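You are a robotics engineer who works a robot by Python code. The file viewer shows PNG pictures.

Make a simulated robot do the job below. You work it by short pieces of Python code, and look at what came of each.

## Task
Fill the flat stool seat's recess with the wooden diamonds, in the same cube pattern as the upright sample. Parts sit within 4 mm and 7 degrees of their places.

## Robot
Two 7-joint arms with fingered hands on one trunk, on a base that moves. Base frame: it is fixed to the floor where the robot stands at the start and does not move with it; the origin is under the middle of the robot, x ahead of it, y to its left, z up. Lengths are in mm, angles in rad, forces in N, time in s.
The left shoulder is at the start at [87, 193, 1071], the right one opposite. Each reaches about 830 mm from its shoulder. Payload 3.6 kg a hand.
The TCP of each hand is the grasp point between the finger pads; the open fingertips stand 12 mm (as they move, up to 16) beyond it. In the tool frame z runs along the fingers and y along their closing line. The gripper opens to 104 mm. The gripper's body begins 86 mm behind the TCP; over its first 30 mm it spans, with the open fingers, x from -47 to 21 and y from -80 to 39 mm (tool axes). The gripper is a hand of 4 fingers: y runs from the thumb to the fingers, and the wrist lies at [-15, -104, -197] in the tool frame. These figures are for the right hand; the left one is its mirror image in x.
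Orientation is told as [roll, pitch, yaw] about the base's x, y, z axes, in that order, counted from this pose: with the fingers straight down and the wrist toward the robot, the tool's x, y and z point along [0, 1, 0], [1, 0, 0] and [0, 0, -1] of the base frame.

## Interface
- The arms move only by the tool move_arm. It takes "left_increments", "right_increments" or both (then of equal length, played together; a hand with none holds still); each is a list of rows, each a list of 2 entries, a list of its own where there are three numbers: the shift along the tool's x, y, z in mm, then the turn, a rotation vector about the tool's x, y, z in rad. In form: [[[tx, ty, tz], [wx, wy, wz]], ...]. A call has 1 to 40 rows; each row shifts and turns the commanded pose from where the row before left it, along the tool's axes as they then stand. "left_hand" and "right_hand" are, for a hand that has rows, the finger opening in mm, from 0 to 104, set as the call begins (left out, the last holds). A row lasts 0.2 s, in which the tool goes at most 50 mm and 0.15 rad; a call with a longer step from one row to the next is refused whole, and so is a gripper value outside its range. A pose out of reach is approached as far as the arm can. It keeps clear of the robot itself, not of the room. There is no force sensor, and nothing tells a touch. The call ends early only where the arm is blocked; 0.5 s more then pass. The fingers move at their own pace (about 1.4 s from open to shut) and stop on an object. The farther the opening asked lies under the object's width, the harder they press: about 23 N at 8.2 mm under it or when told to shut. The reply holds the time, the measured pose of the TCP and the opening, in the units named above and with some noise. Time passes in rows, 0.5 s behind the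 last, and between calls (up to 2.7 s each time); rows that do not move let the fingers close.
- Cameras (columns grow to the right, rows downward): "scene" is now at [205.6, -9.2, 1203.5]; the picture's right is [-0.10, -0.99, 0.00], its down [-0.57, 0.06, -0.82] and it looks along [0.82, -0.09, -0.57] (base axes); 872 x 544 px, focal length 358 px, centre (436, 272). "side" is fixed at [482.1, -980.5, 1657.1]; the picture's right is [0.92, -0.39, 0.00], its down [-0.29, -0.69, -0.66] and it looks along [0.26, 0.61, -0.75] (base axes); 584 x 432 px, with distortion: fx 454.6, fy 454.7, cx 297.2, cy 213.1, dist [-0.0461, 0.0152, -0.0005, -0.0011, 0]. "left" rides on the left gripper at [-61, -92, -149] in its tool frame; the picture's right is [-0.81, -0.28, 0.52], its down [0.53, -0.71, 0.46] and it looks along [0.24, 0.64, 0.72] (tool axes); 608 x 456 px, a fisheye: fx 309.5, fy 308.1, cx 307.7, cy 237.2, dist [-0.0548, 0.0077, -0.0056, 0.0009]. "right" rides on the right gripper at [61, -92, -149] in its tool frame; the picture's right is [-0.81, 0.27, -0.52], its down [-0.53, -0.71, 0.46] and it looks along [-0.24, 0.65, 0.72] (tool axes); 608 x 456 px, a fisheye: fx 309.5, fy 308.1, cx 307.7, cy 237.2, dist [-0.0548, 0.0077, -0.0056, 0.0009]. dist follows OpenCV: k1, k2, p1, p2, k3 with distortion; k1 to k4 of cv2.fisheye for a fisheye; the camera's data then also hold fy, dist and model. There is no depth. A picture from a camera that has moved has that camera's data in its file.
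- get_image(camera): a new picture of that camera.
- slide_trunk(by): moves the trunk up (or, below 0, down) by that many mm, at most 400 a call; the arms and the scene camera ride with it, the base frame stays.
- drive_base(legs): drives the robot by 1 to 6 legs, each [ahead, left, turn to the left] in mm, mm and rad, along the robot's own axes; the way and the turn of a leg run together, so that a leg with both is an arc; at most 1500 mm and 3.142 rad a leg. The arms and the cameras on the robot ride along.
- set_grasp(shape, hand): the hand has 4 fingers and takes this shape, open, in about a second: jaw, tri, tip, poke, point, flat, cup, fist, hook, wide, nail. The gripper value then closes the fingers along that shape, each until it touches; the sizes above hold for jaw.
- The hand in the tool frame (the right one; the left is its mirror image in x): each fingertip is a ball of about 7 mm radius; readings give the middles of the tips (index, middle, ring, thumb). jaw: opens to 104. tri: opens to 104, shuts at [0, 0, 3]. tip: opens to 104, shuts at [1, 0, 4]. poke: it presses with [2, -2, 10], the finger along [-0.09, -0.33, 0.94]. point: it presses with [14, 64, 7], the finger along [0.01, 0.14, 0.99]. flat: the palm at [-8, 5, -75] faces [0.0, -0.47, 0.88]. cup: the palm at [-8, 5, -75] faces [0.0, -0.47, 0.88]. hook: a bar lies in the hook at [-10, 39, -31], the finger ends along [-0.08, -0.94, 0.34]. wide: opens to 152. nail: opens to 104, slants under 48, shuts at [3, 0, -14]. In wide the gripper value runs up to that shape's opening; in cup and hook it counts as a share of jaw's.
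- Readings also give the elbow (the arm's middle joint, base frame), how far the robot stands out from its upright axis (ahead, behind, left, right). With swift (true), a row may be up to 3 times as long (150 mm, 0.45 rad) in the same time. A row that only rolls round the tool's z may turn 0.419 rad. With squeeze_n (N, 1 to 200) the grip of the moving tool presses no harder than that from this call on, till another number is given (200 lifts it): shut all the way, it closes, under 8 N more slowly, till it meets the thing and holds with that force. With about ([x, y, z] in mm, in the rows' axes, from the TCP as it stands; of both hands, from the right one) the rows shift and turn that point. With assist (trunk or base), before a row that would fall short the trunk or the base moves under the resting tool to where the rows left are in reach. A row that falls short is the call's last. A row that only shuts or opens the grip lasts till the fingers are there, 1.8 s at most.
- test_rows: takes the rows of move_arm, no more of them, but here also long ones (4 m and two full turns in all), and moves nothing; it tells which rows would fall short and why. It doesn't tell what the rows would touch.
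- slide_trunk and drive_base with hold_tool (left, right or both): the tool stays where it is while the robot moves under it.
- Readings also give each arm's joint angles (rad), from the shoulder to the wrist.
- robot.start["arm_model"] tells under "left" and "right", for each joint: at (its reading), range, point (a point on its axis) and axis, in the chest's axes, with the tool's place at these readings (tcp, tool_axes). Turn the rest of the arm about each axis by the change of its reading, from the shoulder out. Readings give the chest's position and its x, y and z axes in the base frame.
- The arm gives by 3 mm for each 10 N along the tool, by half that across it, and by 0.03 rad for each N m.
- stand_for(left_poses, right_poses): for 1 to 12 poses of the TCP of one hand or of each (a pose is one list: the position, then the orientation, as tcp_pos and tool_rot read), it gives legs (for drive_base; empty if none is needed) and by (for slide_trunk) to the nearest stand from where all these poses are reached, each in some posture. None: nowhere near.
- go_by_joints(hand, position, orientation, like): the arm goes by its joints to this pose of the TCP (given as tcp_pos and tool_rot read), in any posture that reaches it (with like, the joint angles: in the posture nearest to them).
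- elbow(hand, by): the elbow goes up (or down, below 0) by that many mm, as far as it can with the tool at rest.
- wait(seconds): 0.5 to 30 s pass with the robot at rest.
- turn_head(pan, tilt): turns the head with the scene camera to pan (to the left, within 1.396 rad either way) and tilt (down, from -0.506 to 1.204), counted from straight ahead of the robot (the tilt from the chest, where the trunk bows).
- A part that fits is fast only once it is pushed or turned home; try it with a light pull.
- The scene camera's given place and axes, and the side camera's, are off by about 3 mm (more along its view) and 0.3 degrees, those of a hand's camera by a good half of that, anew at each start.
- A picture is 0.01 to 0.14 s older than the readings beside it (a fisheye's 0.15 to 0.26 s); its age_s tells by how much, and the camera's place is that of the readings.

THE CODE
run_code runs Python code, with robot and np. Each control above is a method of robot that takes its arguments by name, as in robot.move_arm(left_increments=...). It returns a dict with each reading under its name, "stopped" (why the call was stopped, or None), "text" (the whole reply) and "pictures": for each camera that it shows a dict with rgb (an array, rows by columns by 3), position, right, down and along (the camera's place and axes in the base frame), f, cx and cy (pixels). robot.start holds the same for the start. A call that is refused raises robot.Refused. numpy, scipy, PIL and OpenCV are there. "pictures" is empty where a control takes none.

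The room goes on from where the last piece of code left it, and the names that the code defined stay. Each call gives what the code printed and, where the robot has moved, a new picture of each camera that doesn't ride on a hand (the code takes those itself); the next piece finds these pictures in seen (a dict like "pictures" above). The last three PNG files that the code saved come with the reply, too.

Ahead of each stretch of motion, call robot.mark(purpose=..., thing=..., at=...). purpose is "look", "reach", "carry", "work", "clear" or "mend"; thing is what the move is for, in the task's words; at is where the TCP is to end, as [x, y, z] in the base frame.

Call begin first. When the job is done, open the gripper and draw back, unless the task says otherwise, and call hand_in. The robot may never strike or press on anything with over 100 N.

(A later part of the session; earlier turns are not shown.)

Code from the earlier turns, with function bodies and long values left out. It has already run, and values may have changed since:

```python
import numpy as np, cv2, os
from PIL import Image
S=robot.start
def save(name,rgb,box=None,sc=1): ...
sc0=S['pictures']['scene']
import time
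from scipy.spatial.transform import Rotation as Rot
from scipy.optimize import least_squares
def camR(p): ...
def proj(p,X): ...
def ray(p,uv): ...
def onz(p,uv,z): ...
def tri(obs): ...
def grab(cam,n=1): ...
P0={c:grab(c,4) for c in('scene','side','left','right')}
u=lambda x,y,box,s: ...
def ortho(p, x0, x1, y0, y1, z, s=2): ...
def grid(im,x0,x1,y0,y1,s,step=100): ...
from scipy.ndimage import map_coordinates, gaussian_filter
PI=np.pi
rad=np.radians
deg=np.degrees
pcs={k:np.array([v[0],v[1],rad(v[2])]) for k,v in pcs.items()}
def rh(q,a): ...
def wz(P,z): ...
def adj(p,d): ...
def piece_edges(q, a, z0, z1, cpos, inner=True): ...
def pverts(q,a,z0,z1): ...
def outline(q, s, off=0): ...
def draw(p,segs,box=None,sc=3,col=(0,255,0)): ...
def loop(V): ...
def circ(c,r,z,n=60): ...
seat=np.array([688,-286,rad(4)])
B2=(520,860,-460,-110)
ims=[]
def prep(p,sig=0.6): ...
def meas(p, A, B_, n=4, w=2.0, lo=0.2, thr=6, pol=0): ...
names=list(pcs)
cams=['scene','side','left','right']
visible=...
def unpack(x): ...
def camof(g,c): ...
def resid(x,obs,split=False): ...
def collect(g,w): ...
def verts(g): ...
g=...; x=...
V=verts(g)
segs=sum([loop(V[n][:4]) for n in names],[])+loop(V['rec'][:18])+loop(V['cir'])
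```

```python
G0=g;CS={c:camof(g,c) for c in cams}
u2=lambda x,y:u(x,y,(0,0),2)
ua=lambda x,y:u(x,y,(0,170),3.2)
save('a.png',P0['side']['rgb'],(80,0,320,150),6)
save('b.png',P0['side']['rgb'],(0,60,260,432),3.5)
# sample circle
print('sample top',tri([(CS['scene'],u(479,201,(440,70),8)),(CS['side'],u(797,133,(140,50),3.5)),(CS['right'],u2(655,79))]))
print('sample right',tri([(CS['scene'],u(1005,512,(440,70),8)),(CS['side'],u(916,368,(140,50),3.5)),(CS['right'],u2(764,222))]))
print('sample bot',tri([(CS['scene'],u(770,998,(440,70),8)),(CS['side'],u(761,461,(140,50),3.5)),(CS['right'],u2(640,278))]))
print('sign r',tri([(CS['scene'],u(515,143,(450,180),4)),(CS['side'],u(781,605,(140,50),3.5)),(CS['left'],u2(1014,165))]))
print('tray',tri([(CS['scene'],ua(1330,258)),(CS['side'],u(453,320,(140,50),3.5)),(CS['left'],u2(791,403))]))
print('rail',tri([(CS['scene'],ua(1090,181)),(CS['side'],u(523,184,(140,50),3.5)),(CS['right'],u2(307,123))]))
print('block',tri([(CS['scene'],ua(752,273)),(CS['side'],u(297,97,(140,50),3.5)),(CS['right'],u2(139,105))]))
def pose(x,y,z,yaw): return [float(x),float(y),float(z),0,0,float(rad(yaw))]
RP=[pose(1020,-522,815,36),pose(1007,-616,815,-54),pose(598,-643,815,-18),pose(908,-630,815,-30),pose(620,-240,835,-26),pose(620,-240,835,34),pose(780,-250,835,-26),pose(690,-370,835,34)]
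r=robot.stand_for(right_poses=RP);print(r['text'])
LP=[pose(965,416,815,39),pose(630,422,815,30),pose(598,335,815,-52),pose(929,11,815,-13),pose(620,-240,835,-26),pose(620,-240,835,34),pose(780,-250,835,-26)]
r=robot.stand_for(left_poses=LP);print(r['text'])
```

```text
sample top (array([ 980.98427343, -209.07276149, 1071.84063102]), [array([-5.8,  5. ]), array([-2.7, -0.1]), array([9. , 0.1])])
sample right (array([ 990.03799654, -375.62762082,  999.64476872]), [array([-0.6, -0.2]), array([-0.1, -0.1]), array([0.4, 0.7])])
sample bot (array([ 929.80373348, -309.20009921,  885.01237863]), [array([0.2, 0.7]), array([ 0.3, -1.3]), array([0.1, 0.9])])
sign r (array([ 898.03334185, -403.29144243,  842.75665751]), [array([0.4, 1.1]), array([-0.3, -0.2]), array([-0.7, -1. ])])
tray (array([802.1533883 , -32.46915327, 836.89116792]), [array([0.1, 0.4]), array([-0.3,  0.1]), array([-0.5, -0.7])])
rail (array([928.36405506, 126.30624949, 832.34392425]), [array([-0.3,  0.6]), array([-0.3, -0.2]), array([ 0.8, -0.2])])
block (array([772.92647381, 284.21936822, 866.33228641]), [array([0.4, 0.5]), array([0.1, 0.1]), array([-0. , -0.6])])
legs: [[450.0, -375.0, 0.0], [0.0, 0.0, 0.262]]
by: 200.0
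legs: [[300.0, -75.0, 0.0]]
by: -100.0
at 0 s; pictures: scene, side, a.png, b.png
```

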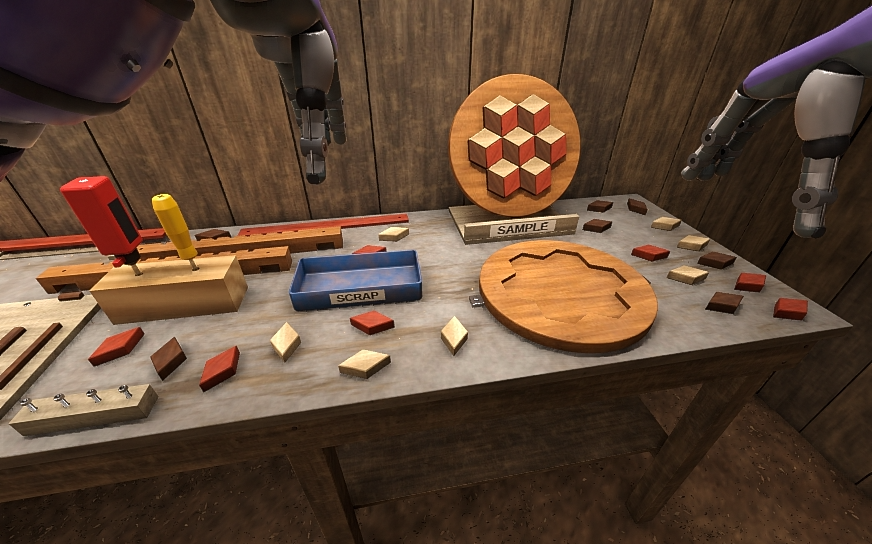

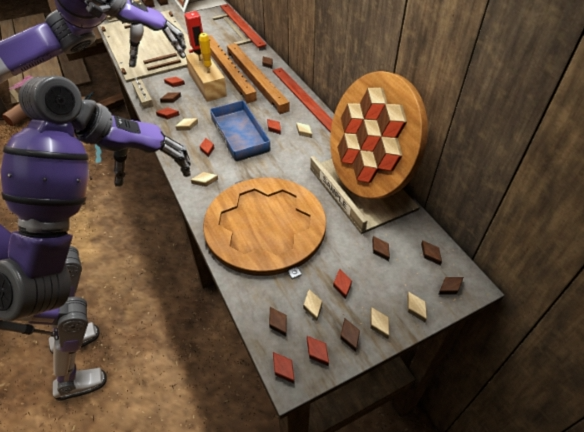

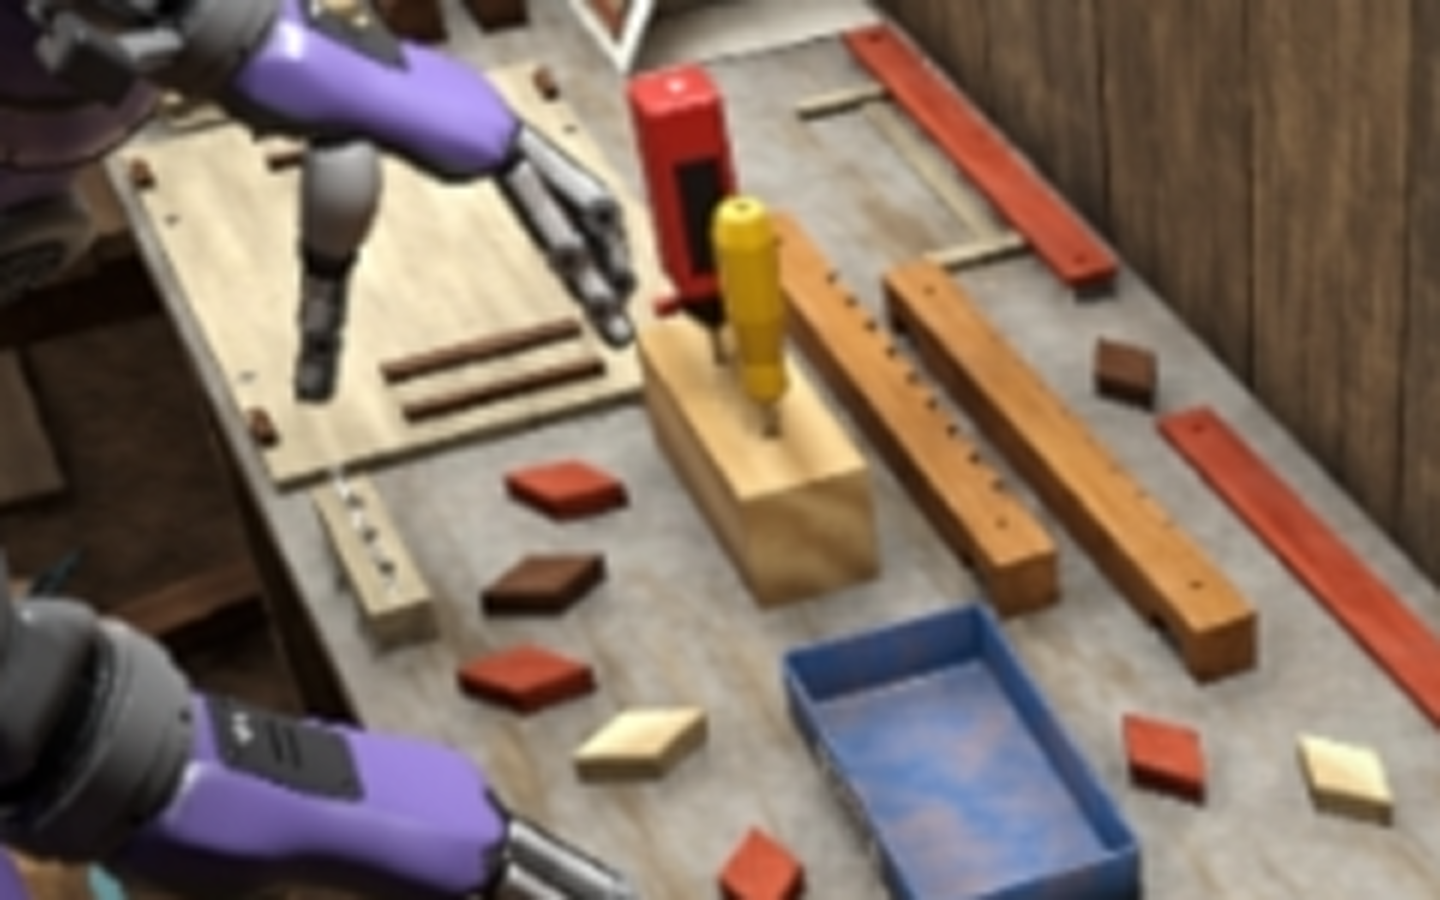

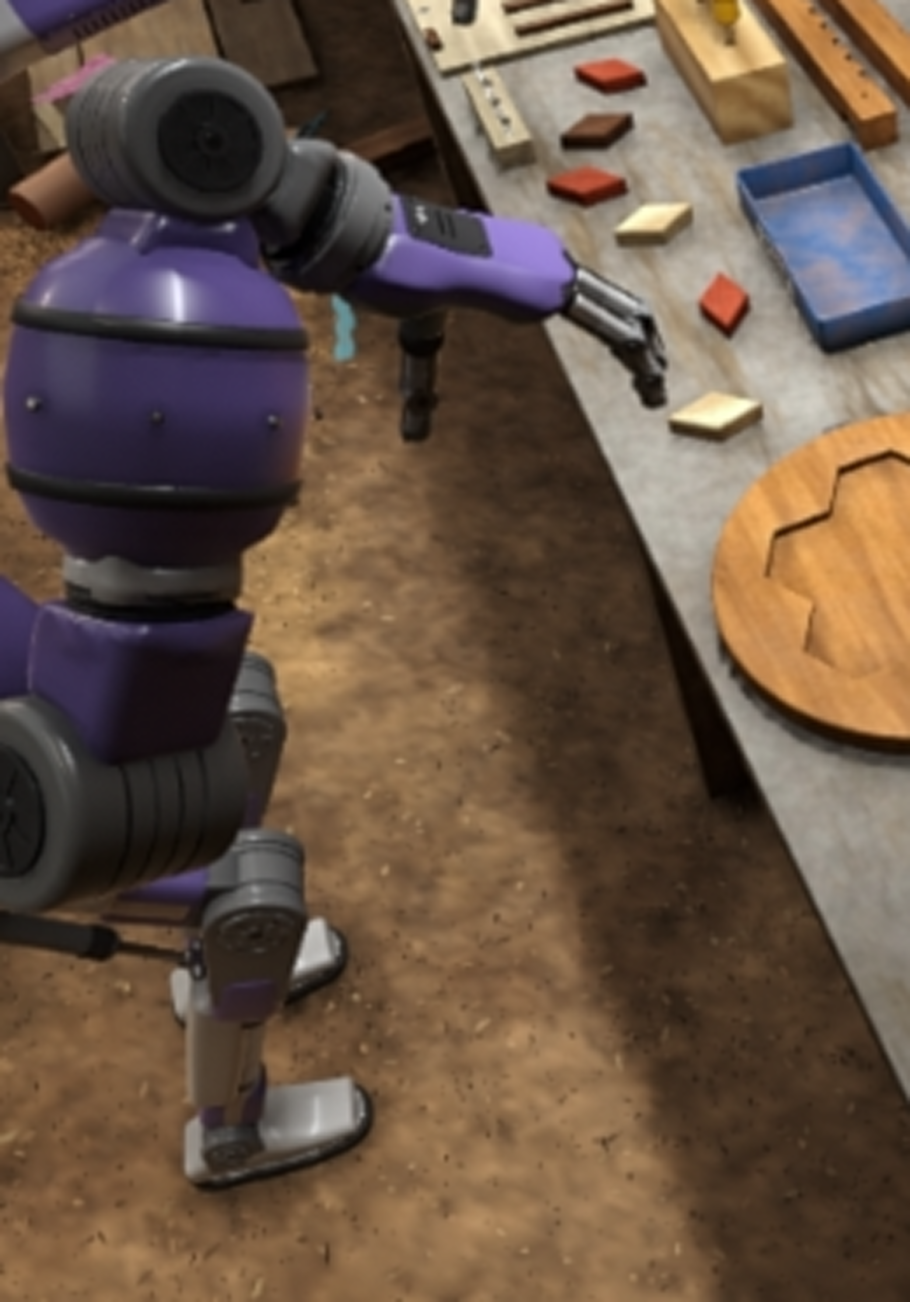

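```python
us=lambda x,y:u(x,y,(80,0),6)
print('driver',tri([(CS['scene'],ua(267,35)),(CS['side'],us(679,85))]))
print('screwdr',tri([(CS['scene'],ua(516,85)),(CS['side'],us(743,207))]))
print('screw',tri([(CS['scene'],ua(395,697)),(CS['side'],us(386,550))]))
ub=lambda x,y:u(x,y,(0,60),3.5)
print('toe',onz(CS['side'],ub(370,1115),15),onz(CS['side'],ub(345,960),15),'heel',onz(CS['side'],ub(190,1170),15))
d=ray(CS['side'],ub(305,900));c=CS['side']['position'];print('knee',c+d*(-130-c[1])/d[1])
print('leg',onz(CS['side'],ub(712,797),0),onz(CS['scene'],(637,524),0),onz(CS['scene'],(650,520),0))
print('wall',onz(CS['scene'],(800,432),0),onz(CS['scene'],(860,487),0),onz(CS['scene'],(745,387),0))
AM=S['arm_model']
def fk(h,q):
    m=AM[h];R=np.eye(3);t=np.zeros(3);pts=[];axs=[]
    for i in range(7):
        a=np.array(m['axis'][i]);a=a/np.linalg.norm(a);p=np.array(m['point'][i])
        pts.append(R@p+t);axs.append(R@a)
        Ri=Rot.from_rotvec(a*(q[i]-m['at'][i])).as_matrix()
        t=t+R@(p-Ri@p);R=R@Ri
    return R@np.array(m['tcp'])+t,R@np.array(m['tool_axes']).T,np.array(pts),np.array(axs)
R0=np.array([[0,1,0],[1,0,0],[0,0,-1.]]).T
def Rof(rpy): return Rot.from_euler('xyz',rpy).as_matrix()@R0
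def chest(bx,by,bh=0,c=(68.6,1081.1),bow=np.arcsin(.5628)):
    Rz=Rot.from_euler('z',bh).as_matrix()
    return np.array([bx,by,0])+Rz@np.array([c[0],0,c[1]]),Rz@Rot.from_euler('y',bow).as_matrix()
def ik(h,P,R,ch,q0,it=60,center=0.0):
    cp,cR=ch;Pt=cR.T@(np.array(P)-cp);Rt=cR.T@R;q=np.array(q0,float);rg=np.array(AM[h]['range'])
    for k in range(it):
        p,Rr,pts,axs=fk(h,q)
        e=np.r_[(Pt-p)/300,Rot.from_matrix(Rt@Rr.T).as_rotvec()]
        if np.linalg.norm(e)<3e-4 and (k>it/2 or not center):break
        J=np.r_[np.cross(axs,p-pts).T/300,axs.T]
        Ji=J.T@np.linalg.inv(J@J.T+1e-3*np.eye(6));dq=Ji@e
        if center and k<it/2:
            uu=(q-rg.mean(1))/(np.diff(rg)[:,0]/2);dq+=(np.eye(7)-Ji@J)@(-center*uu**5)
        n=np.abs(dq).max()
        q=np.clip(q+dq*min(1,.4/(n+1e-9)),rg[:,0],rg[:,1])
    p,Rr,pts,axs=fk(h,q)
    err=np.linalg.norm(Pt-p)+300*np.linalg.norm(Rot.from_matrix(Rt@Rr.T).as_rotvec())
    return q,err,pts@cR.T+cp
for h in('left','right'):
    p,R,pts,axs=fk(h,AM[h]['at']);print(np.linalg.norm(np.diff(pts,axis=0),axis=1),(pts[5:]-p)@R)
def yawrange(h,P,ch):
    ok=[]
    for sg in(1,-1):
        q=AM[h]['at'];y0=10 if h=='right' else -10
        for y in range(y0,sg*150,sg*10):
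            q2,e,_=ik(h,P,Rof([0,0,rad(y)]),ch,q,40,.3)
            if e<2: ok.append(y);q=q2
    return sorted(set(ok))
def rs(l):
    o=[];
    for v in l:
        if o and v-o[-1][1]==10:o[-1][1]=v
        else:o.append([v,v])
    return o
t=time.time()
for st in[(250,-250,0),(320,-300,0)]:
    print(st)
    for n,P in[('D1',(1020,-522,815)),('D2',(1007,-616,815)),('L1',(908,-630,815)),('R3',(598,-643,815)),('near',(610,-290,830)),('far',(780,-290,830)),('l',(690,-200,830))]:
        print(n,rs(yawrange('right',P,chest(*st))))
print(time.time()-t)
```

```text
driver (array([ 730.21008622,  420.45568282, 1023.70784953]), [array([0.2, 0.2]), array([-0. , -0.1])])
screwdr (array([737.06158615, 335.726586  , 994.5492926 ]), [array([-0.2, -0.2]), array([0. , 0.1])])
screw (array([521.43466715, 337.18542596, 844.07389608]), [array([-2.2, -2.6]), array([-0.1,  1.3])])
toe [  89.93518493 -115.36831615   15.        ] [88.83773654 77.32881224 15.        ] heel [ -91.24735332 -103.63272477   15.        ]
knee [ 167.04241741 -130.          446.34649707]
leg [528.65674831 136.48680478   0.        ] [ 581.05971843 -633.821662      0.        ] [ 586.71417864 -677.36111098    0.        ]
wall [  789.29593943 -1367.94490802     0.        ] [  603.20870924 -1383.25916684     0.        ] [  985.90622916 -1328.62856238     0.        ]
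[ 68.          93.62109805 220.27880061  96.70599775 195.81751709  55.02453998] [[  15.     -104.4708 -197.3111]
 [  15.      -71.3665 -153.3584]]
[ 68.          93.58343871 220.32344405  96.71700988 195.80740538  54.99245403] [[ -14.91149 -104.44641 -197.2196 ]
 [ -14.91142  -71.31723 -153.32534]]
(250, -250, 0)
D1 [[-40, 0]]
D2 [[-40, -10]]
L1 [[-110, 0]]
R3 [[-90, -70], [-20, 100]]
near [[-140, -20], [60, 70]]
far [[-140, 50]]
l [[-140, 70]]
(320, -300, 0)
D1 [[-80, 20]]
D2 [[-90, 10]]
L1 [[-140, 10]]
R3 []
near [[-140, -20], [90, 90]]
far [[-140, 70]]
l [[-140, 90]]
8.807387113571167
at 0 s; pictures: none, as the robot has not moved
```

```python
import scipy;print(scipy.__version__)
ZK={}
for h in('left','right'):
    p,R,pts,axs=fk(h,np.zeros(7));print(h,np.round(pts,1),np.round(axs,3),np.round(p,1),np.round(R,3))
    q4=np.linspace(.035,2.513,200)
    W=np.array([fk(h,[0,0,0,a,0,0,0])[2][5]-pts[1] for a in q4])
    ZK[h]=dict(p=p,R=R,pts=pts,axs=axs,q4=q4,W=W,d=np.linalg.norm(W,axis=1),wt=(pts[5]-p)@R)
    print(ZK[h]['d'][[0,10,20,30,-1]])
```

```text
1.16.1
left [[  20.   124.6    0. ]
 [  20.   192.6    0. ]
 [  20.   192.6  -93.6]
 [  49.2  192.6 -312. ]
 [  19.9  192.5 -404.1]
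 [  20.   192.5 -600. ]
 [  20.   192.5 -655. ]] [[ 0. -1.  0.]
 [ 1.  0. -0.]
 [-0.  0.  1.]
 [ 0. -1.  0.]
 [-0.  0.  1.]
 [ 0. -1.  0.]
 [-0.  0.  1.]] [ -15.2  177.5 -820.4] [[ 0.     0.799 -0.602]
 [ 1.    -0.    -0.   ]
 [-0.    -0.602 -0.799]]
[600.89284266 602.70291638 602.18104624 599.32926415 241.96354944]
right [[  20.  -124.6    0. ]
 [  20.  -192.6    0. ]
 [  20.  -192.6  -93.6]
 [  49.1 -192.6 -312. ]
 [  19.9 -192.6 -404.2]
 [  20.  -192.6 -600. ]
 [  20.  -192.6 -655. ]] [[ 0. -1.  0.]
 [-1.  0. -0.]
 [ 0. -0. -1.]
 [ 0. -1. -0.]
 [ 0.  0. -1.]
 [ 0. -1. -0.]
 [ 0.  0. -1.]] [ -15.4 -177.6 -820.3] [[-0.     0.799 -0.602]
 [ 1.     0.     0.   ]
 [ 0.    -0.602 -0.799]]
[600.91114739 602.72188101 602.20059464 599.34931792 241.97930157]
at 0 s; pictures: none, as the robot has not moved
```

```python
import warnings;warnings.filterwarnings('ignore')
SW=rad(np.arange(0,360,6.))
def iks(h,P,R,ch):
    Z=ZK[h];cp,cR=ch;Pt=cR.T@(np.array(P,float)-cp);Rt=cR.T@R
    w=Pt+Rt@Z['wt']-Z['pts'][1];d=np.linalg.norm(w)
    if d>600 or d<243:return np.zeros((0,7)),np.zeros((0,3)),d
    q4=np.interp(-d,-Z['d'][25:],Z['q4'][25:]);w0=np.array([np.interp(q4,Z['q4'],Z['W'][:,i]) for i in range(3)])
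    Ra=Rot.align_vectors([w],[w0])[0];Rs=Rot.from_rotvec(np.outer(SW,w/d))*Ra
    sg=1 if h=='left' else -1
    e=Rs.as_euler('YXZ');qs=np.c_[-e[:,0],sg*e[:,1],sg*e[:,2]]
    qs2=np.c_[qs[:,0]+PI,PI-qs[:,1],qs[:,2]+PI]
    Rw=(Rs*Rot.from_rotvec([0,-q4,0])).inv()*Rot.from_matrix(Rt@Z['R'].T)
    e=Rw.as_euler('ZYZ');qw=np.c_[sg*e[:,0],-e[:,1],sg*e[:,2]];qw2=np.c_[qw[:,0]+PI,-qw[:,1],qw[:,2]+PI]
    el=(Rs.apply(Z['pts'][3]-Z['pts'][1])+Z['pts'][1])@cR.T+cp
    Q=np.concatenate([np.c_[a,np.full(len(SW),q4),b] for a in(qs,qs2) for b in(qw,qw2)]);E=np.tile(el,(4,1))
    Q=(Q+PI)%(2*PI)-PI;rg=np.array(AM[h]['range'])
    ok=((Q>rg[:,0])&(Q<rg[:,1])).all(1)
    return Q[ok],E[ok],d
def margin(h,Q):
    rg=np.array(AM[h]['range']);return np.minimum(Q-rg[:,0],rg[:,1]-Q).min(-1)
Q,E,d=iks('right',S['right_tcp_pos'],Rof([0,0,0]),chest(1.2,0.2));print(np.round(Q,2),np.round(E))
def ch2(bx,by,bh,dz):
    f=1-dz/236
    return chest(bx,by,rad(bh),(68.6*f,1081.1+dz),rad(34.25)*f)
def table(h,pts,ch,br,mm=.1):
    for n,P in pts:
        ok=[]
        for y in range(-150,151,10):
            Q,E,d=iks(h,P,Rof([0,0,rad(y)]),ch)
            k=(np.sign(Q[:,5])==br)&(E[:,2]>940)&(margin(h,Q)>mm)
            if k.any() and d<592:ok.append(y)
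        print('  ',n,rs(ok),end='')
    print()
RPT=[('D1',(1020,-522,815)),('D2',(1007,-616,815)),('L1',(908,-630,815)),('R3',(598,-643,815)),('near',(610,-290,860)),('far',(780,-290,860)),('l',(690,-200,860))]
for st in[(300,-300,0,0),(300,-400,0,0),(350,-350,0,100),(350,-450,0,100),(350,-450,15,100),(380,-350,0,200)]:
    for br in(1,-1):
        print(st,br,end='');table('right',RPT,ch2(*st),br)
```

```text
[[ 2.94  1.3  -1.74  2.    1.58 -1.51  0.7 ]
 [ 2.62  1.3  -1.37  2.    1.53 -1.6   0.7 ]
 [ 2.35  1.27 -1.05  2.    1.48 -1.69  0.69]
 [ 2.14  1.21 -0.79  2.    1.42 -1.79  0.68]
 [ 2.    1.15 -0.59  2.    1.37 -1.87  0.66]
 [ 1.9   1.07 -0.45  2.    1.31 -1.96  0.64]
 [ 2.94  1.3  -1.74  2.   -1.56  1.51 -2.44]
 [ 2.62  1.3  -1.37  2.   -1.61  1.6  -2.45]
 [ 2.35  1.27 -1.05  2.   -1.66  1.69 -2.45]
 [ 2.14  1.21 -0.79  2.   -1.72  1.79 -2.46]
 [ 2.    1.15 -0.59  2.   -1.77  1.87 -2.48]
 [ 1.9   1.07 -0.45  2.   -1.83  1.96 -2.5 ]
 [ 0.69  2.56 -0.04  2.    2.33 -0.67  0.33]
 [ 0.7   2.47  0.02  2.    2.21 -0.74  0.42]
 [ 0.69  2.39  0.09  2.    2.1  -0.81  0.49]
 [ 0.67  2.3   0.16  2.    2.01 -0.89  0.55]
 [ 0.65  2.22  0.24  2.    1.94 -0.98  0.59]
 [ 0.6   2.14  0.34  2.    1.87 -1.06  0.63]
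 [ 0.54  2.06  0.46  2.    1.8  -1.15  0.65]
 [ 0.44  1.99  0.61  2.    1.74 -1.24  0.67]
 [ 0.29  1.92  0.81  2.    1.69 -1.33  0.69]
 [ 0.08  1.87  1.07  2.    1.63 -1.42  0.69]
 [-0.2   1.84  1.4   2.    1.58 -1.51  0.7 ]
 [-0.52  1.85  1.77  2.    1.53 -1.6   0.7 ]
 [-0.8   1.88  2.1   2.    1.48 -1.69  0.69]
 [-1.    1.93  2.35  2.    1.42 -1.79  0.68]
 [-1.15  1.99  2.55  2.    1.37 -1.87  0.66]
 [ 0.69  2.56 -0.04  2.   -0.82  0.67 -2.81]
 [ 0.7   2.47  0.02  2.   -0.94  0.74 -2.72]
 [ 0.69  2.39  0.09  2.   -1.04  0.81 -2.65]
 [ 0.67  2.3   0.16  2.   -1.13  0.89 -2.59]
 [ 0.65  2.22  0.24  2.   -1.21  0.98 -2.55]
 [ 0.6   2.14  0.34  2.   -1.28  1.06 -2.51]
 [ 0.54  2.06  0.46  2.   -1.34  1.15 -2.49]
 [ 0.44  1.99  0.61  2.   -1.4   1.24 -2.47]
 [ 0.29  1.92  0.81  2.   -1.45  1.33 -2.46]
 [ 0.08  1.87  1.07  2.   -1.51  1.42 -2.45]
 [-0.2   1.84  1.4   2.   -1.56  1.51 -2.44]
 [-0.52  1.85  1.77  2.   -1.61  1.6  -2.45]
 [-0.8   1.88  2.1   2.   -1.66  1.69 -2.45]
 [-1.    1.93  2.35  2.   -1.72  1.79 -2.46]
 [-1.15  1.99  2.55  2.   -1.77  1.87 -2.48]] [[ 170. -485. 1144.]
 [ 185. -485. 1124.]
 [ 200. -482. 1105.]
 [ 215. -478. 1086.]
 [ 231. -470. 1069.]
 [ 247. -461. 1053.]
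 [ 170. -485. 1144.]
 [ 185. -485. 1124.]
 [ 200. -482. 1105.]
 [ 215. -478. 1086.]
 [ 231. -470. 1069.]
 [ 247. -461. 1053.]
 [  90. -365. 1331.]
 [  91. -385. 1317.]
 [  94. -404. 1301.]
 [  99. -421. 1284.]
 [ 105. -437. 1265.]
 [ 113. -450. 1246.]
 [ 122. -462. 1226.]
 [ 132. -471. 1206.]
 [ 144. -478. 1185.]
 [ 156. -483. 1165.]
 [ 170. -485. 1144.]
 [ 185. -485. 1124.]
 [ 200. -482. 1105.]
 [ 215. -478. 1086.]
 [ 231. -470. 1069.]
 [  90. -365. 1331.]
 [  91. -385. 1317.]
 [  94. -404. 1301.]
 [  99. -421. 1284.]
 [ 105. -437. 1265.]
 [ 113. -450. 1246.]
 [ 122. -462. 1226.]
 [ 132. -471. 1206.]
 [ 144. -478. 1185.]
 [ 156. -483. 1165.]
 [ 170. -485. 1144.]
 [ 185. -485. 1124.]
 [ 200. -482. 1105.]
 [ 215. -478. 1086.]
 [ 231. -470. 1069.]]
(300, -300, 0, 0) 1   D1 [[-70, 40]]   D2 [[-70, 40]]   L1 [[-130, 80]]   R3 [[-150, -130], [40, 150]]   near [[-150, -30], [100, 150]]   far [[-150, 60], [80, 150]]   l [[-150, -120], [-80, 150]]
(300, -300, 0, 0) -1   D1 [[-70, 40]]   D2 [[-70, 40]]   L1 [[-130, 80]]   R3 [[-150, -140], [40, 150]]   near [[-150, -80], [-30, -30], [100, 150]]   far [[-150, -140], [-100, 150]]   l [[-150, -120], [-60, 150]]
(300, -400, 0, 0) 1   D1 [[-50, 50]]   D2 [[-70, 50]]   L1 [[-130, 20], [40, 110]]   R3 [[-150, -130], [90, 150]]   near [[-150, -120], [-30, 90], [110, 150]]   far [[-60, 150]]   l [[0, 150]]
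(300, -400, 0, 0) -1   D1 [[-50, 50]]   D2 [[-70, 50]]   L1 [[-130, 110]]   R3 [[-150, -130], [90, 150]]   near [[-150, -120], [-30, 150]]   far [[-60, 150]]   l [[0, 150]]
(350, -350, 0, 100) 1   D1 [[-60, 50]]   D2 [[-80, 50]]   L1 [[-130, 100]]   R3 [[-150, -120], [40, 150]]   near [[-150, 0], [80, 150]]   far [[-150, 150]]   l [[-20, 150]]
(350, -350, 0, 100) -1   D1 [[-60, 50]]   D2 [[-80, 50]]   L1 [[-130, 100]]   R3 [[-150, -120], [40, 150]]   near [[-150, -70], [-20, 0], [80, 150]]   far [[-150, -130], [-70, 150]]   l [[-20, 150]]
(350, -450, 0, 100) 1   D1 [[-50, 50]]   D2 [[-70, 60]]   L1 [[-130, 120]]   R3 [[-150, -100], [90, 150]]   near [[10, 150]]   far [[-30, 150]]   l [[20, 140]]
(350, -450, 0, 100) -1   D1 [[-50, 50]]   D2 [[-70, 60]]   L1 [[-130, 120]]   R3 [[-150, -100], [90, 150]]   near [[10, 150]]   far [[-30, 150]]   l [[20, 140]]
(350, -450, 15, 100) 1   D1 [[-80, 80]]   D2 [[-100, 80]]   L1 [[-150, 150]]   R3 [[-150, -140], [110, 150]]   near [[-150, -70], [-30, 150]]   far [[-150, 150]]   l [[-20, 150]]
(350, -450, 15, 100) -1   D1 [[-80, 80]]   D2 [[-100, 80]]   L1 [[-150, -130], [-110, 150]]   R3 [[-150, -140], [110, 150]]   near [[-150, -70], [-10, 150]]   far [[-150, -120], [-70, 150]]   l [[-20, 150]]
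(380, -350, 0, 200) 1   D1 [[-40, 20]]   D2 [[-50, 20]]   L1 [[-110, 70]]   R3 [[-150, -50], [-10, 150]]   near [[-150, 20], [70, 150]]   far [[-110, 150]]   l [[-30, 150]]
(380, -350, 0, 200) -1   D1 [[-40, 20]]   D2 [[-50, 20]]   L1 [[-110, 70]]   R3 [[-150, 150]]   near [[-150, -80], [-40, 150]]   far [[-80, 150]]   l [[-30, 150]]
at 0 s; pictures: none, as the robot has not moved
```

```python
from scipy.spatial.transform import Slerp
def Ryaw(y): return Rof([0,0,y])
def rows_from(poses,start):
    P,R=start;rows=[]
    for P2,R2 in poses:
        rows.append([[float(v) for v in R.T@(np.array(P2)-P)],[float(v) for v in Rot.from_matrix(R.T@R2).as_rotvec()]]);P,R=np.array(P2,float),R2
    return rows
st=(np.array(S['right_tcp_pos']),Rof(S['right_tool_rot']))
r=robot.test_rows(right_increments=rows_from([((600,-400,950),Ryaw(-.3)),((625,-547,815),Ryaw(-.4))],st))
print(r)
r=robot.test_rows(right_increments=rows_from([((600,-400,950),Ryaw(-.3)),((825,-547,815),Ryaw(-.4))],st))
print(r)
r=robot.test_rows(right_increments=rows_from([((600,-300,850),Ryaw(.3)),((650,-290,835),Ryaw(.6)),((350,-290,835),Ryaw(.6))],st))
print(r)
st=(np.array(S['left_tcp_pos']),Rof(S['left_tool_rot']))
r=robot.test_rows(left_increments=rows_from([((600,-78,850),Ryaw(-.3)),((600,-78,815),Ryaw(-1.2)),((620,-240,835),Ryaw(-1.2)),((620,-240,835),Ryaw(.6))],st))
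print(r)
print([m for m in dir(robot) if not m.startswith('_')])
```

```text
{'stopped': None, 'text': 'every row is in reach\nright fingertips at the last pose, as now bent (base frame): [[680.0, -565.0, 812.0], [674.0, -581.0, 811.0], [667.0, -596.0, 814.0], [570.0, -525.0, 813.0]]', 'every row is in reach': '', 'right fingertips at the last pose, as now bent (base frame)': [[680.0, -565.0, 812.0], [674.0, -581.0, 811.0], [667.0, -596.0, 814.0], [570.0, -525.0, 813.0]], 'pictures': {}}
{'stopped': None, 'text': 'right hand would fall short: row 2 (row 2: joint 7 at its end (1 is at the shoulder); short by 136.0 mm and 0.035 rad; no clear posture reaches the last pose from here; it does with the base 200.0 mm ahead and 0.0 to the left; with assist the robot looks for a place from which the rows are in reach)\nright fingertips at the last pose, as now bent (base frame): [[880.0, -565.0, 811.0], [874.0, -581.0, 810.0], [868.0, -597.0, 814.0], [770.0, -525.0, 812.0]]', 'right hand would fall short': 'row 2 (row 2: joint 7 at its end (1 is at the shoulder); short by 136.0 mm and 0.035 rad; no clear posture reaches the last pose from here; it does with the base 200.0 mm ahead and 0.0 to the left; with assist the robot looks for a place from which the rows are in reach)', 'right fingertips at the last pose, as now bent (base frame)': [[880.0, -565.0, 811.0], [874.0, -581.0, 810.0], [868.0, -597.0, 814.0], [770.0, -525.0, 812.0]], 'pictures': {}}
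{'stopped': None, 'text': 'right hand would fall short: row 2, 3 (row 2: joint 7 at its end (1 is at the shoulder); short by 42.0 mm and 0.244 rad; another posture of the arm reaches the last pose; with assist the robot looks for a place from which the rows are in reach)\nright fingertips at the last pose, as now bent (base frame): [[394.0, -253.0, 832.0], [404.0, -266.0, 831.0], [414.0, -280.0, 835.0], [301.0, -324.0, 833.0]]', 'right hand would fall short': 'row 2, 3 (row 2: joint 7 at its end (1 is at the shoulder); short by 42.0 mm and 0.244 rad; another posture of the arm reaches the last pose; with assist the robot looks for a place from which the rows are in reach)', 'right fingertips at the last pose, as now bent (base frame)': [[394.0, -253.0, 832.0], [404.0, -266.0, 831.0], [414.0, -280.0, 835.0], [301.0, -324.0, 833.0]], 'pictures': {}}
{'stopped': None, 'text': "left hand would fall short: row 3, 4 (row 3: the arm would meet the robot's body; short by 13.0 mm and 0.0 rad; no clear posture reaches the last pose from here; it does with the base 71.0 mm ahead and -71.0 to the left; it does with the tool turned by [-0.436, -0.297, 0.0] rad about the base axes; with assist the robot looks for a place from which the rows are in reach)\nleft fingertips at the last pose, as now bent (base frame): [[671.0, -213.0, 832.0], [662.0, -198.0, 831.0], [653.0, -184.0, 835.0], [571.0, -274.0, 833.0]]", 'left hand would fall short': "row 3, 4 (row 3: the arm would meet the robot's body; short by 13.0 mm and 0.0 rad; no clear posture reaches the last pose from here; it does with the base 71.0 mm ahead and -71.0 to the left; it does with the tool turned by [-0.436, -0.297, 0.0] rad about the base axes; with assist the robot looks for a place from which the rows are in reach)", 'left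 fingertips at the last pose, as now bent (base frame)': [[671.0, -213.0, 832.0], [662.0, -198.0, 831.0], [653.0, -184.0, 835.0], [571.0, -274.0, 833.0]], 'pictures': {}}
['Refused', 'start']
at 0 s; pictures: scene, side
```

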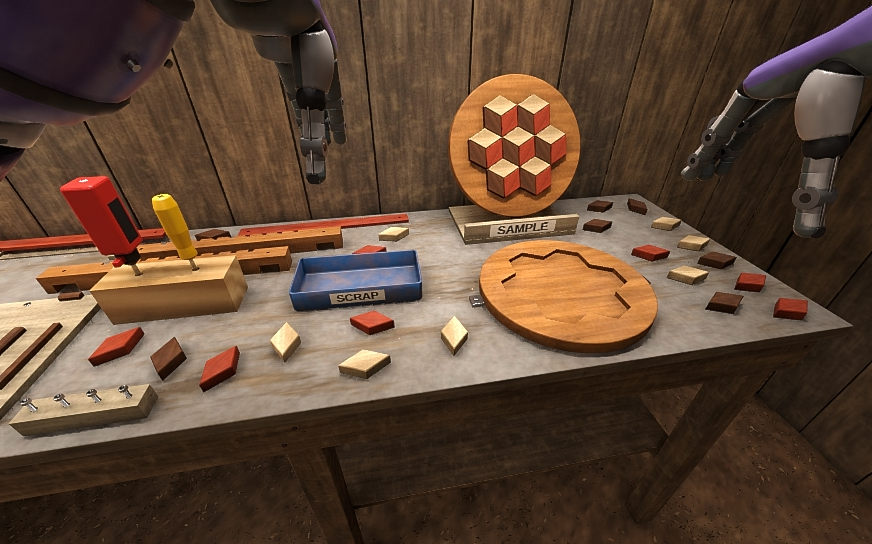

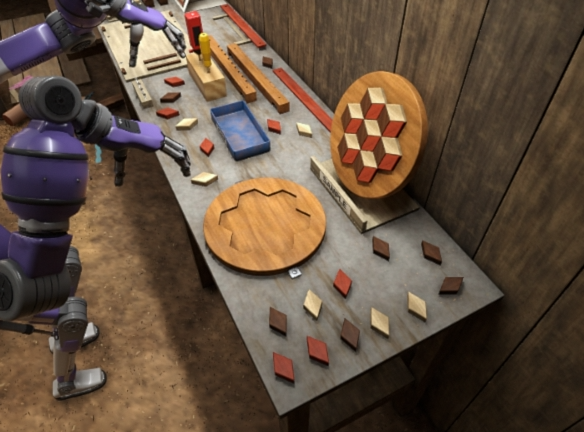

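```python
LAST=S
def show(r,h=None):
    global LAST
    LAST=r
    ks=['stopped','time_s','robot x, y, heading','chest position']
    for hh in([h] if h else['left','right']): ks+=[hh+'_'+k for k in('tcp_pos','tool_rot','width','fingertips','joint angles','elbow')]
    print({k:r.get(k) for k in ks})
robot.mark(purpose='reach',thing='red wooden diamond',at=[598,-643,825])
r=robot.drive_base(legs=[[190,-200,0]]);show(r)
r=robot.slide_trunk(by=100);show(r);print(r['chest axes'],r['stands out'])
r=robot.set_grasp(shape='nail',hand='right');print(r['text']);LAST=r
p=grab('right');save('a.png',p['rgb'],None,2)
```

```text
{'stopped': None, 'time_s': 2.5, 'robot x, y, heading': [190.4, -202.4, 0.0], 'chest position': [256.5, -202.0, 1081.8], 'left_tcp_pos': [751.5, -147.4, 1100.6], 'left_tool_rot': [0.0, -0.001, -0.003], 'left_width': 103.6, 'left_fingertips': [[-7.0, 57.2, 3.2], [10.7, 59.4, 3.9], [28.1, 59.8, 0.4], [0.0, -58.9, 1.7]], 'left_joint angles': [2.225, 0.339, -0.871, 1.63, 0.986, -2.011, 0.956], 'left_elbow': [572.8, 71.6, 1105.4], 'right_tcp_pos': [660.0, -511.5, 1078.2], 'right_tool_rot': [-0.001, -0.004, -0.001], 'right_width': 103.4, 'right_fingertips': [[5.5, 57.7, 2.4], [-11.4, 60.1, 4.3], [-28.4, 59.6, 0.6], [0.0, -58.1, 2.0]], 'right_joint angles': [1.894, 1.08, -0.443, 2.002, -1.831, 1.96, -2.501], 'right_elbow': [431.1, -664.7, 1054.1]}
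{'stopped': None, 'time_s': 4.3, 'robot x, y, heading': [190.7, -202.8, 0.0], 'chest position': [240.0, -203.1, 1174.9], 'left_tcp_pos': [753.2, -147.6, 1199.3], 'left_tool_rot': [0.0, 0.003, -0.003], 'left_width': 103.6, 'left_fingertips': [[-7.0, 57.2, 3.2], [10.7, 59.4, 3.9], [28.1, 59.8, 0.4], [0.0, -58.9, 1.7]], 'left_joint angles': [2.112, 0.297, -0.831, 1.546, 0.922, -2.009, 0.881], 'left_elbow': [561.7, 64.1, 1198.7], 'right_tcp_pos': [662.1, -513.4, 1176.8], 'right_tool_rot': [-0.002, 0.002, -0.002], 'right_width': 103.4, 'right_fingertips': [[5.5, 57.7, 2.4], [-11.4, 60.1, 4.3], [-28.4, 59.6, 0.6], [0.0, -58.1, 2.0]], 'right_joint angles': [1.904, 1.096, -0.599, 1.936, -1.819, 1.892, -2.515], 'right_elbow': [414.3, -666.5, 1166.1]}
[[0.8799, -0.0013, -0.4751], [0.0015, 1.0, 0.0], [0.4751, -0.0007, 0.8799]] [642.0, 260.0, 338.0, 540.0]
time_s: 5.2
left_tcp_pos: [751.6, -147.2, 1199.3]
left_tool_rot: [0.0, 0.001, -0.003]
left_width: 103.6
left_shape: jaw
left_fingertips: [[-7.0, 57.2, 3.2], [10.7, 59.4, 3.9], [28.1, 59.8, 0.4], [0.0, -58.9, 1.7]]
left_joint angles: [2.112, 0.295, -0.831, 1.548, 0.922, -2.009, 0.883]
left_elbow: [561.7, 64.1, 1198.7]
right_tcp_pos: [660.7, -512.5, 1178.0]
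right_tool_rot: [-0.002, 0.001, -0.002]
right_width: 97.6
right_shape: nail
right_fingertips: [[0.3, 58.1, 1.8], [-8.6, -3.4, -46.4], [-24.8, -7.7, -48.7], [0.0, -58.1, 2.0]]
right_joint angles: [1.904, 1.098, -0.597, 1.937, -1.817, 1.892, -2.513]
right_elbow: [414.3, -666.5, 1166.1]
trunk travel left (down, up): [-400.0, 136.0]
robot x, y, heading: [190.6, -202.8, 0.0]
stands out: [641.0, 260.0, 338.0, 540.0]
chest position: [239.7, -203.1, 1175.0]
chest axes: [[0.8801, -0.0013, -0.4748], [0.0015, 1.0, 0.0], [0.4748, -0.0007, 0.8801]]
head pan, tilt: [-0.105, 0.607]
at 6 s; pictures: scene, side, a.png
```

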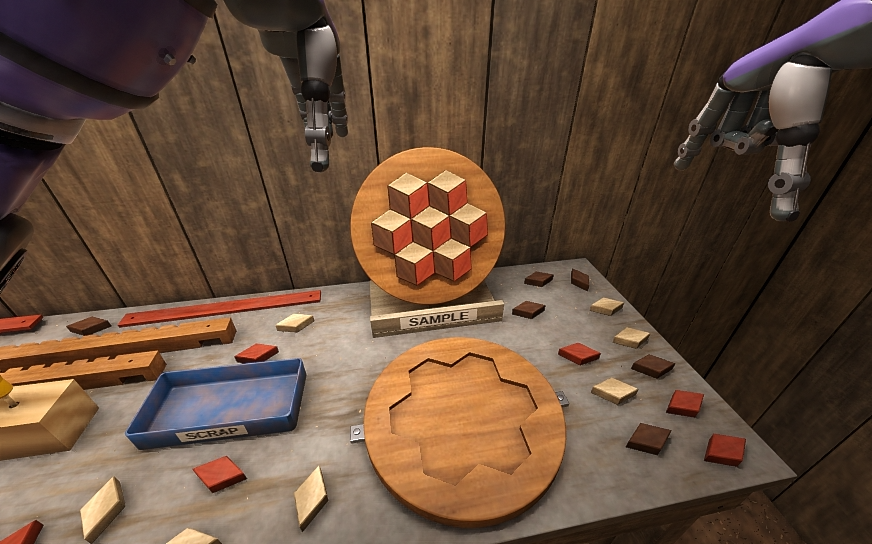

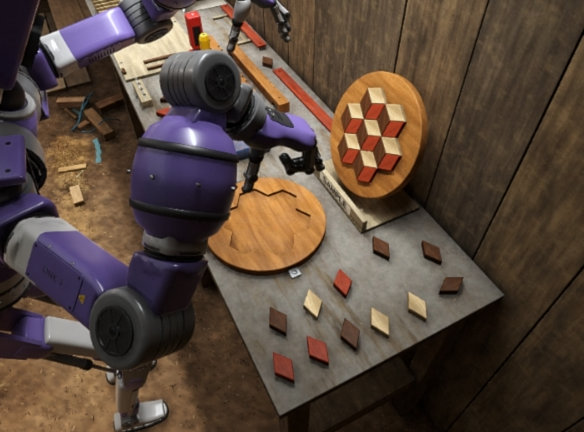

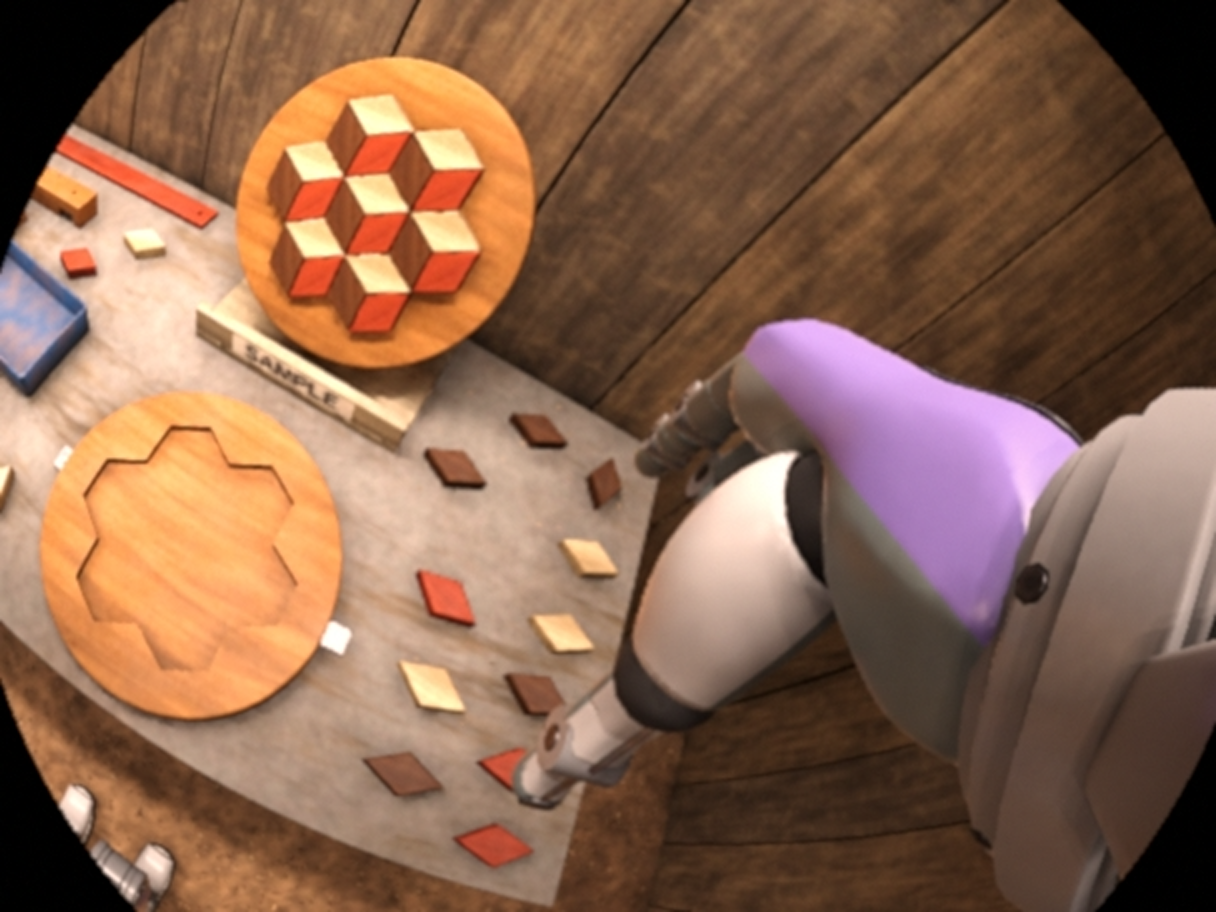

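```python
P1={c:grab(c,3) for c in('scene','left','right')}
for c in P1: print(c,[q['pictures'][c]['position'] for q in P1[c]['raw']])
def adjc(p,d,pp=(0,0)):
    # correction in the camera's own frame
    q=dict(p);R=camR(p);R2=Rot.from_rotvec(d[3:6]).as_matrix()@R
    q['right'],q['down'],q['along']=R2;q['position']=p['position']+R.T@d[:3]
    q['cx']=p['cx']+pp[0];q['cy']=p['cy']+pp[1]
    return q
RIGHTP=['D1','D2','D3','L1','L2','R1','D4','L3','R2','D5','R3']
views=[(c,P0[c],visible[c],True) for c in cams]
views+=[('scene',P1['scene'],RIGHTP+['L4','R4','L6','R7','L7','D7'],True),('right',P1['right'],['D1','D2','D3','L1','L2','R1','L3','D5','R3','R7','L7'],True)]
save('a.png',P1['left']['rgb'],None,2)
def collect2(g,w,views):
    V=verts(g);obs=[]
    for vi,(c,pic,vis,sv) in enumerate(views):
        prep(pic);p=adjc(pic,g['cam'][c],g['pp']);L=[]
        for n in vis:
            for i,j,k in piece_edges(g['p'][n],g['a'],0,0,p['position'],inner=(n[0]=='L' or c=='scene')):
                for m in meas(p,V[n][i],V[n][j],3,w,.25): L.append((n,i,j)+m)
        if sv:
            O=V['rec']
            for i in range(18):
                j=(i+1)%18;d=O[j]-O[i];nin=np.array([-d[1],d[0]]);nin/=np.linalg.norm(nin)
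                v=p['position'][:2]-O[i][:2]
                if nin@v/np.linalg.norm(v)>.6:
                    m1=meas(p,O[i],O[j],4,w,.2,pol=-1);m2=meas(p,O[i+18],O[j+18],4,w,.2,pol=1)
                    if c=='scene':
                        for m in m1: L.append(('rec',i,j)+m)
                        for m in m2: L.append(('rec',i+18,j+18)+m)
                    elif len(m1)==len(m2):
                        for m,mm in zip(m1,m2): L.append(('rec',i+36,j+36,m[0],(m[1]+mm[1])/2,m[2],m[3]))
            C=V['cir']
            for i in range(72):
                if vi==3 and C[i,1]<-380 and C[i,0]>690: continue
                if vi==2 and C[i,1]<-340 and C[i,0]<670: continue
                for m in meas(p,C[i],C[(i+1)%72],1,w,.499,thr=12): L.append(('cir',i,(i+1)%72)+m)
        obs.append(L)
    return obs
def resid2(x,obs,views,split=False):
    g=unpack(x);V=verts(g);r=[]
    for (c,pic,_,_),L in zip(views,obs):
        p=adjc(pic,g['cam'][c],g['pp'])
        X=np.array([V[o[0]][o[1]]*(1-o[3])+V[o[0]][o[2]]*o[3] for o in L])
        r.append(((proj(p,X)-np.array([o[4] for o in L]))*np.array([o[5] for o in L])).sum(1)/.5)
    if split:return r
    for c in cams:
        k=1 if c in('scene','side') else .6
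        r.append(g['cam'][c]/np.r_[2*k,2*k,3*k,[.0035*k]*3])
    r.append([(g['off']-1)/1]);r.append((g['pp']+.5)/.3)
    return np.concatenate(r)
x1=x.copy()
for i,c in enumerate(cams):
    R=camR(P0[c]);d=G0['cam'][c];x1[11+6*i:17+6*i]=np.r_[R@d[:3],-R@d[3:]]
def ba(x1,views,ws=(2.5,1.5,1.25)):
    for w in ws:
        obs=collect2(unpack(x1),w,views)
        x1=least_squares(resid2,x1,args=(obs,views),loss='soft_l1',x_scale='jac',max_nfev=8).x
        g=unpack(x1)
    print(np.round(x1[:11],2),deg(x1[9]),[round(float(np.std(r)*.5),2) for r in resid2(x1,obs,views,True)],g['pp'])
    for c in cams:print(c,np.round(g['cam'][c][:3],1),np.round(deg(g['cam'][c][3:]),2))
    return x1,g
x1,g=ba(x1,views)
for n in names:print(n,np.round(g['p'][n][:2],1),round(deg(g['p'][n][2]),1),end='; ')
V=verts(g);segs=sum([loop(V[n][:4]) for n in names],[])+loop(V['rec'][:18])+loop(V['cir'])
Image.fromarray(draw(adjc(P1['scene'],g['cam']['scene'],g['pp']),segs,(350,260,760,535),4)).save('b.png')
save('c.png',P1['scene']['rgb'],(660,50,850,230),6)
```

```text
scene [array([ 370. , -212.3, 1301.3]), array([ 370. , -212.3, 1301.3]), array([ 370. , -212.3, 1301.3])]
left [array([ 662. , -208.5, 1348.6]), array([ 662. , -208.5, 1348.6]), array([ 662. , -208.5, 1348.6])]
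right [array([ 570. , -450.7, 1326.9]), array([ 570. , -450.7, 1326.9]), array([ 570. , -450.7, 1326.9])]
[  40.52  801.    817.47  824.27  816.23   42.07    0.58  691.31 -287.98    0.07  147.25] 4.200043030799371 [0.23, 0.31, 0.3, 0.34, 0.29, 0.34] [-0.10651254 -0.32517976]
scene [3.2 0.1 6. ] [ 0.07  0.14 -0.21]
side [-2.9 -0.9  3.3] [-0.07 -0.21  0.02]
left [-1.2  0.  -0.2] [-0.09 -0.08  0.05]
right [0.5 0.5 0.4] [ 0.04  0.19 -0.03]
D1 [1016.3 -520.9] 96.4; D2 [1003.8 -614.2] 7.6; D3 [ 914.2 -463.5] 93.4; L1 [ 905.6 -628.2] 89.9; L2 [ 814.4 -629.8] 91.4; R1 [ 787.7 -515. ] 75.0; D4 [ 746.9 -629.5] 82.9; L3 [ 705.7 -537.3] 80.0; R2 [ 672.3 -634.8] 101.7; D5 [ 624.2 -544.9] 97.3; R3 [ 597.2 -640.8] 102.7; L4 [597.5 -79.2] -8.8; L5 [555.6  52.4] 98.4; R4 [639.2  46.5] 80.5; L6 [612.1 173.4] 8.6; R5 [570.2 251.4] -19.6; D6 [597.4 332.4] 7.8; R6 [629.4 419.3] -29.8; R7 [850.5  60.5] 104.0; L7 [926.6   9.3] 107.3; D7 [962.6 412.6] 96.6;
at 13 s; pictures: a.png, b.png, c.png
```

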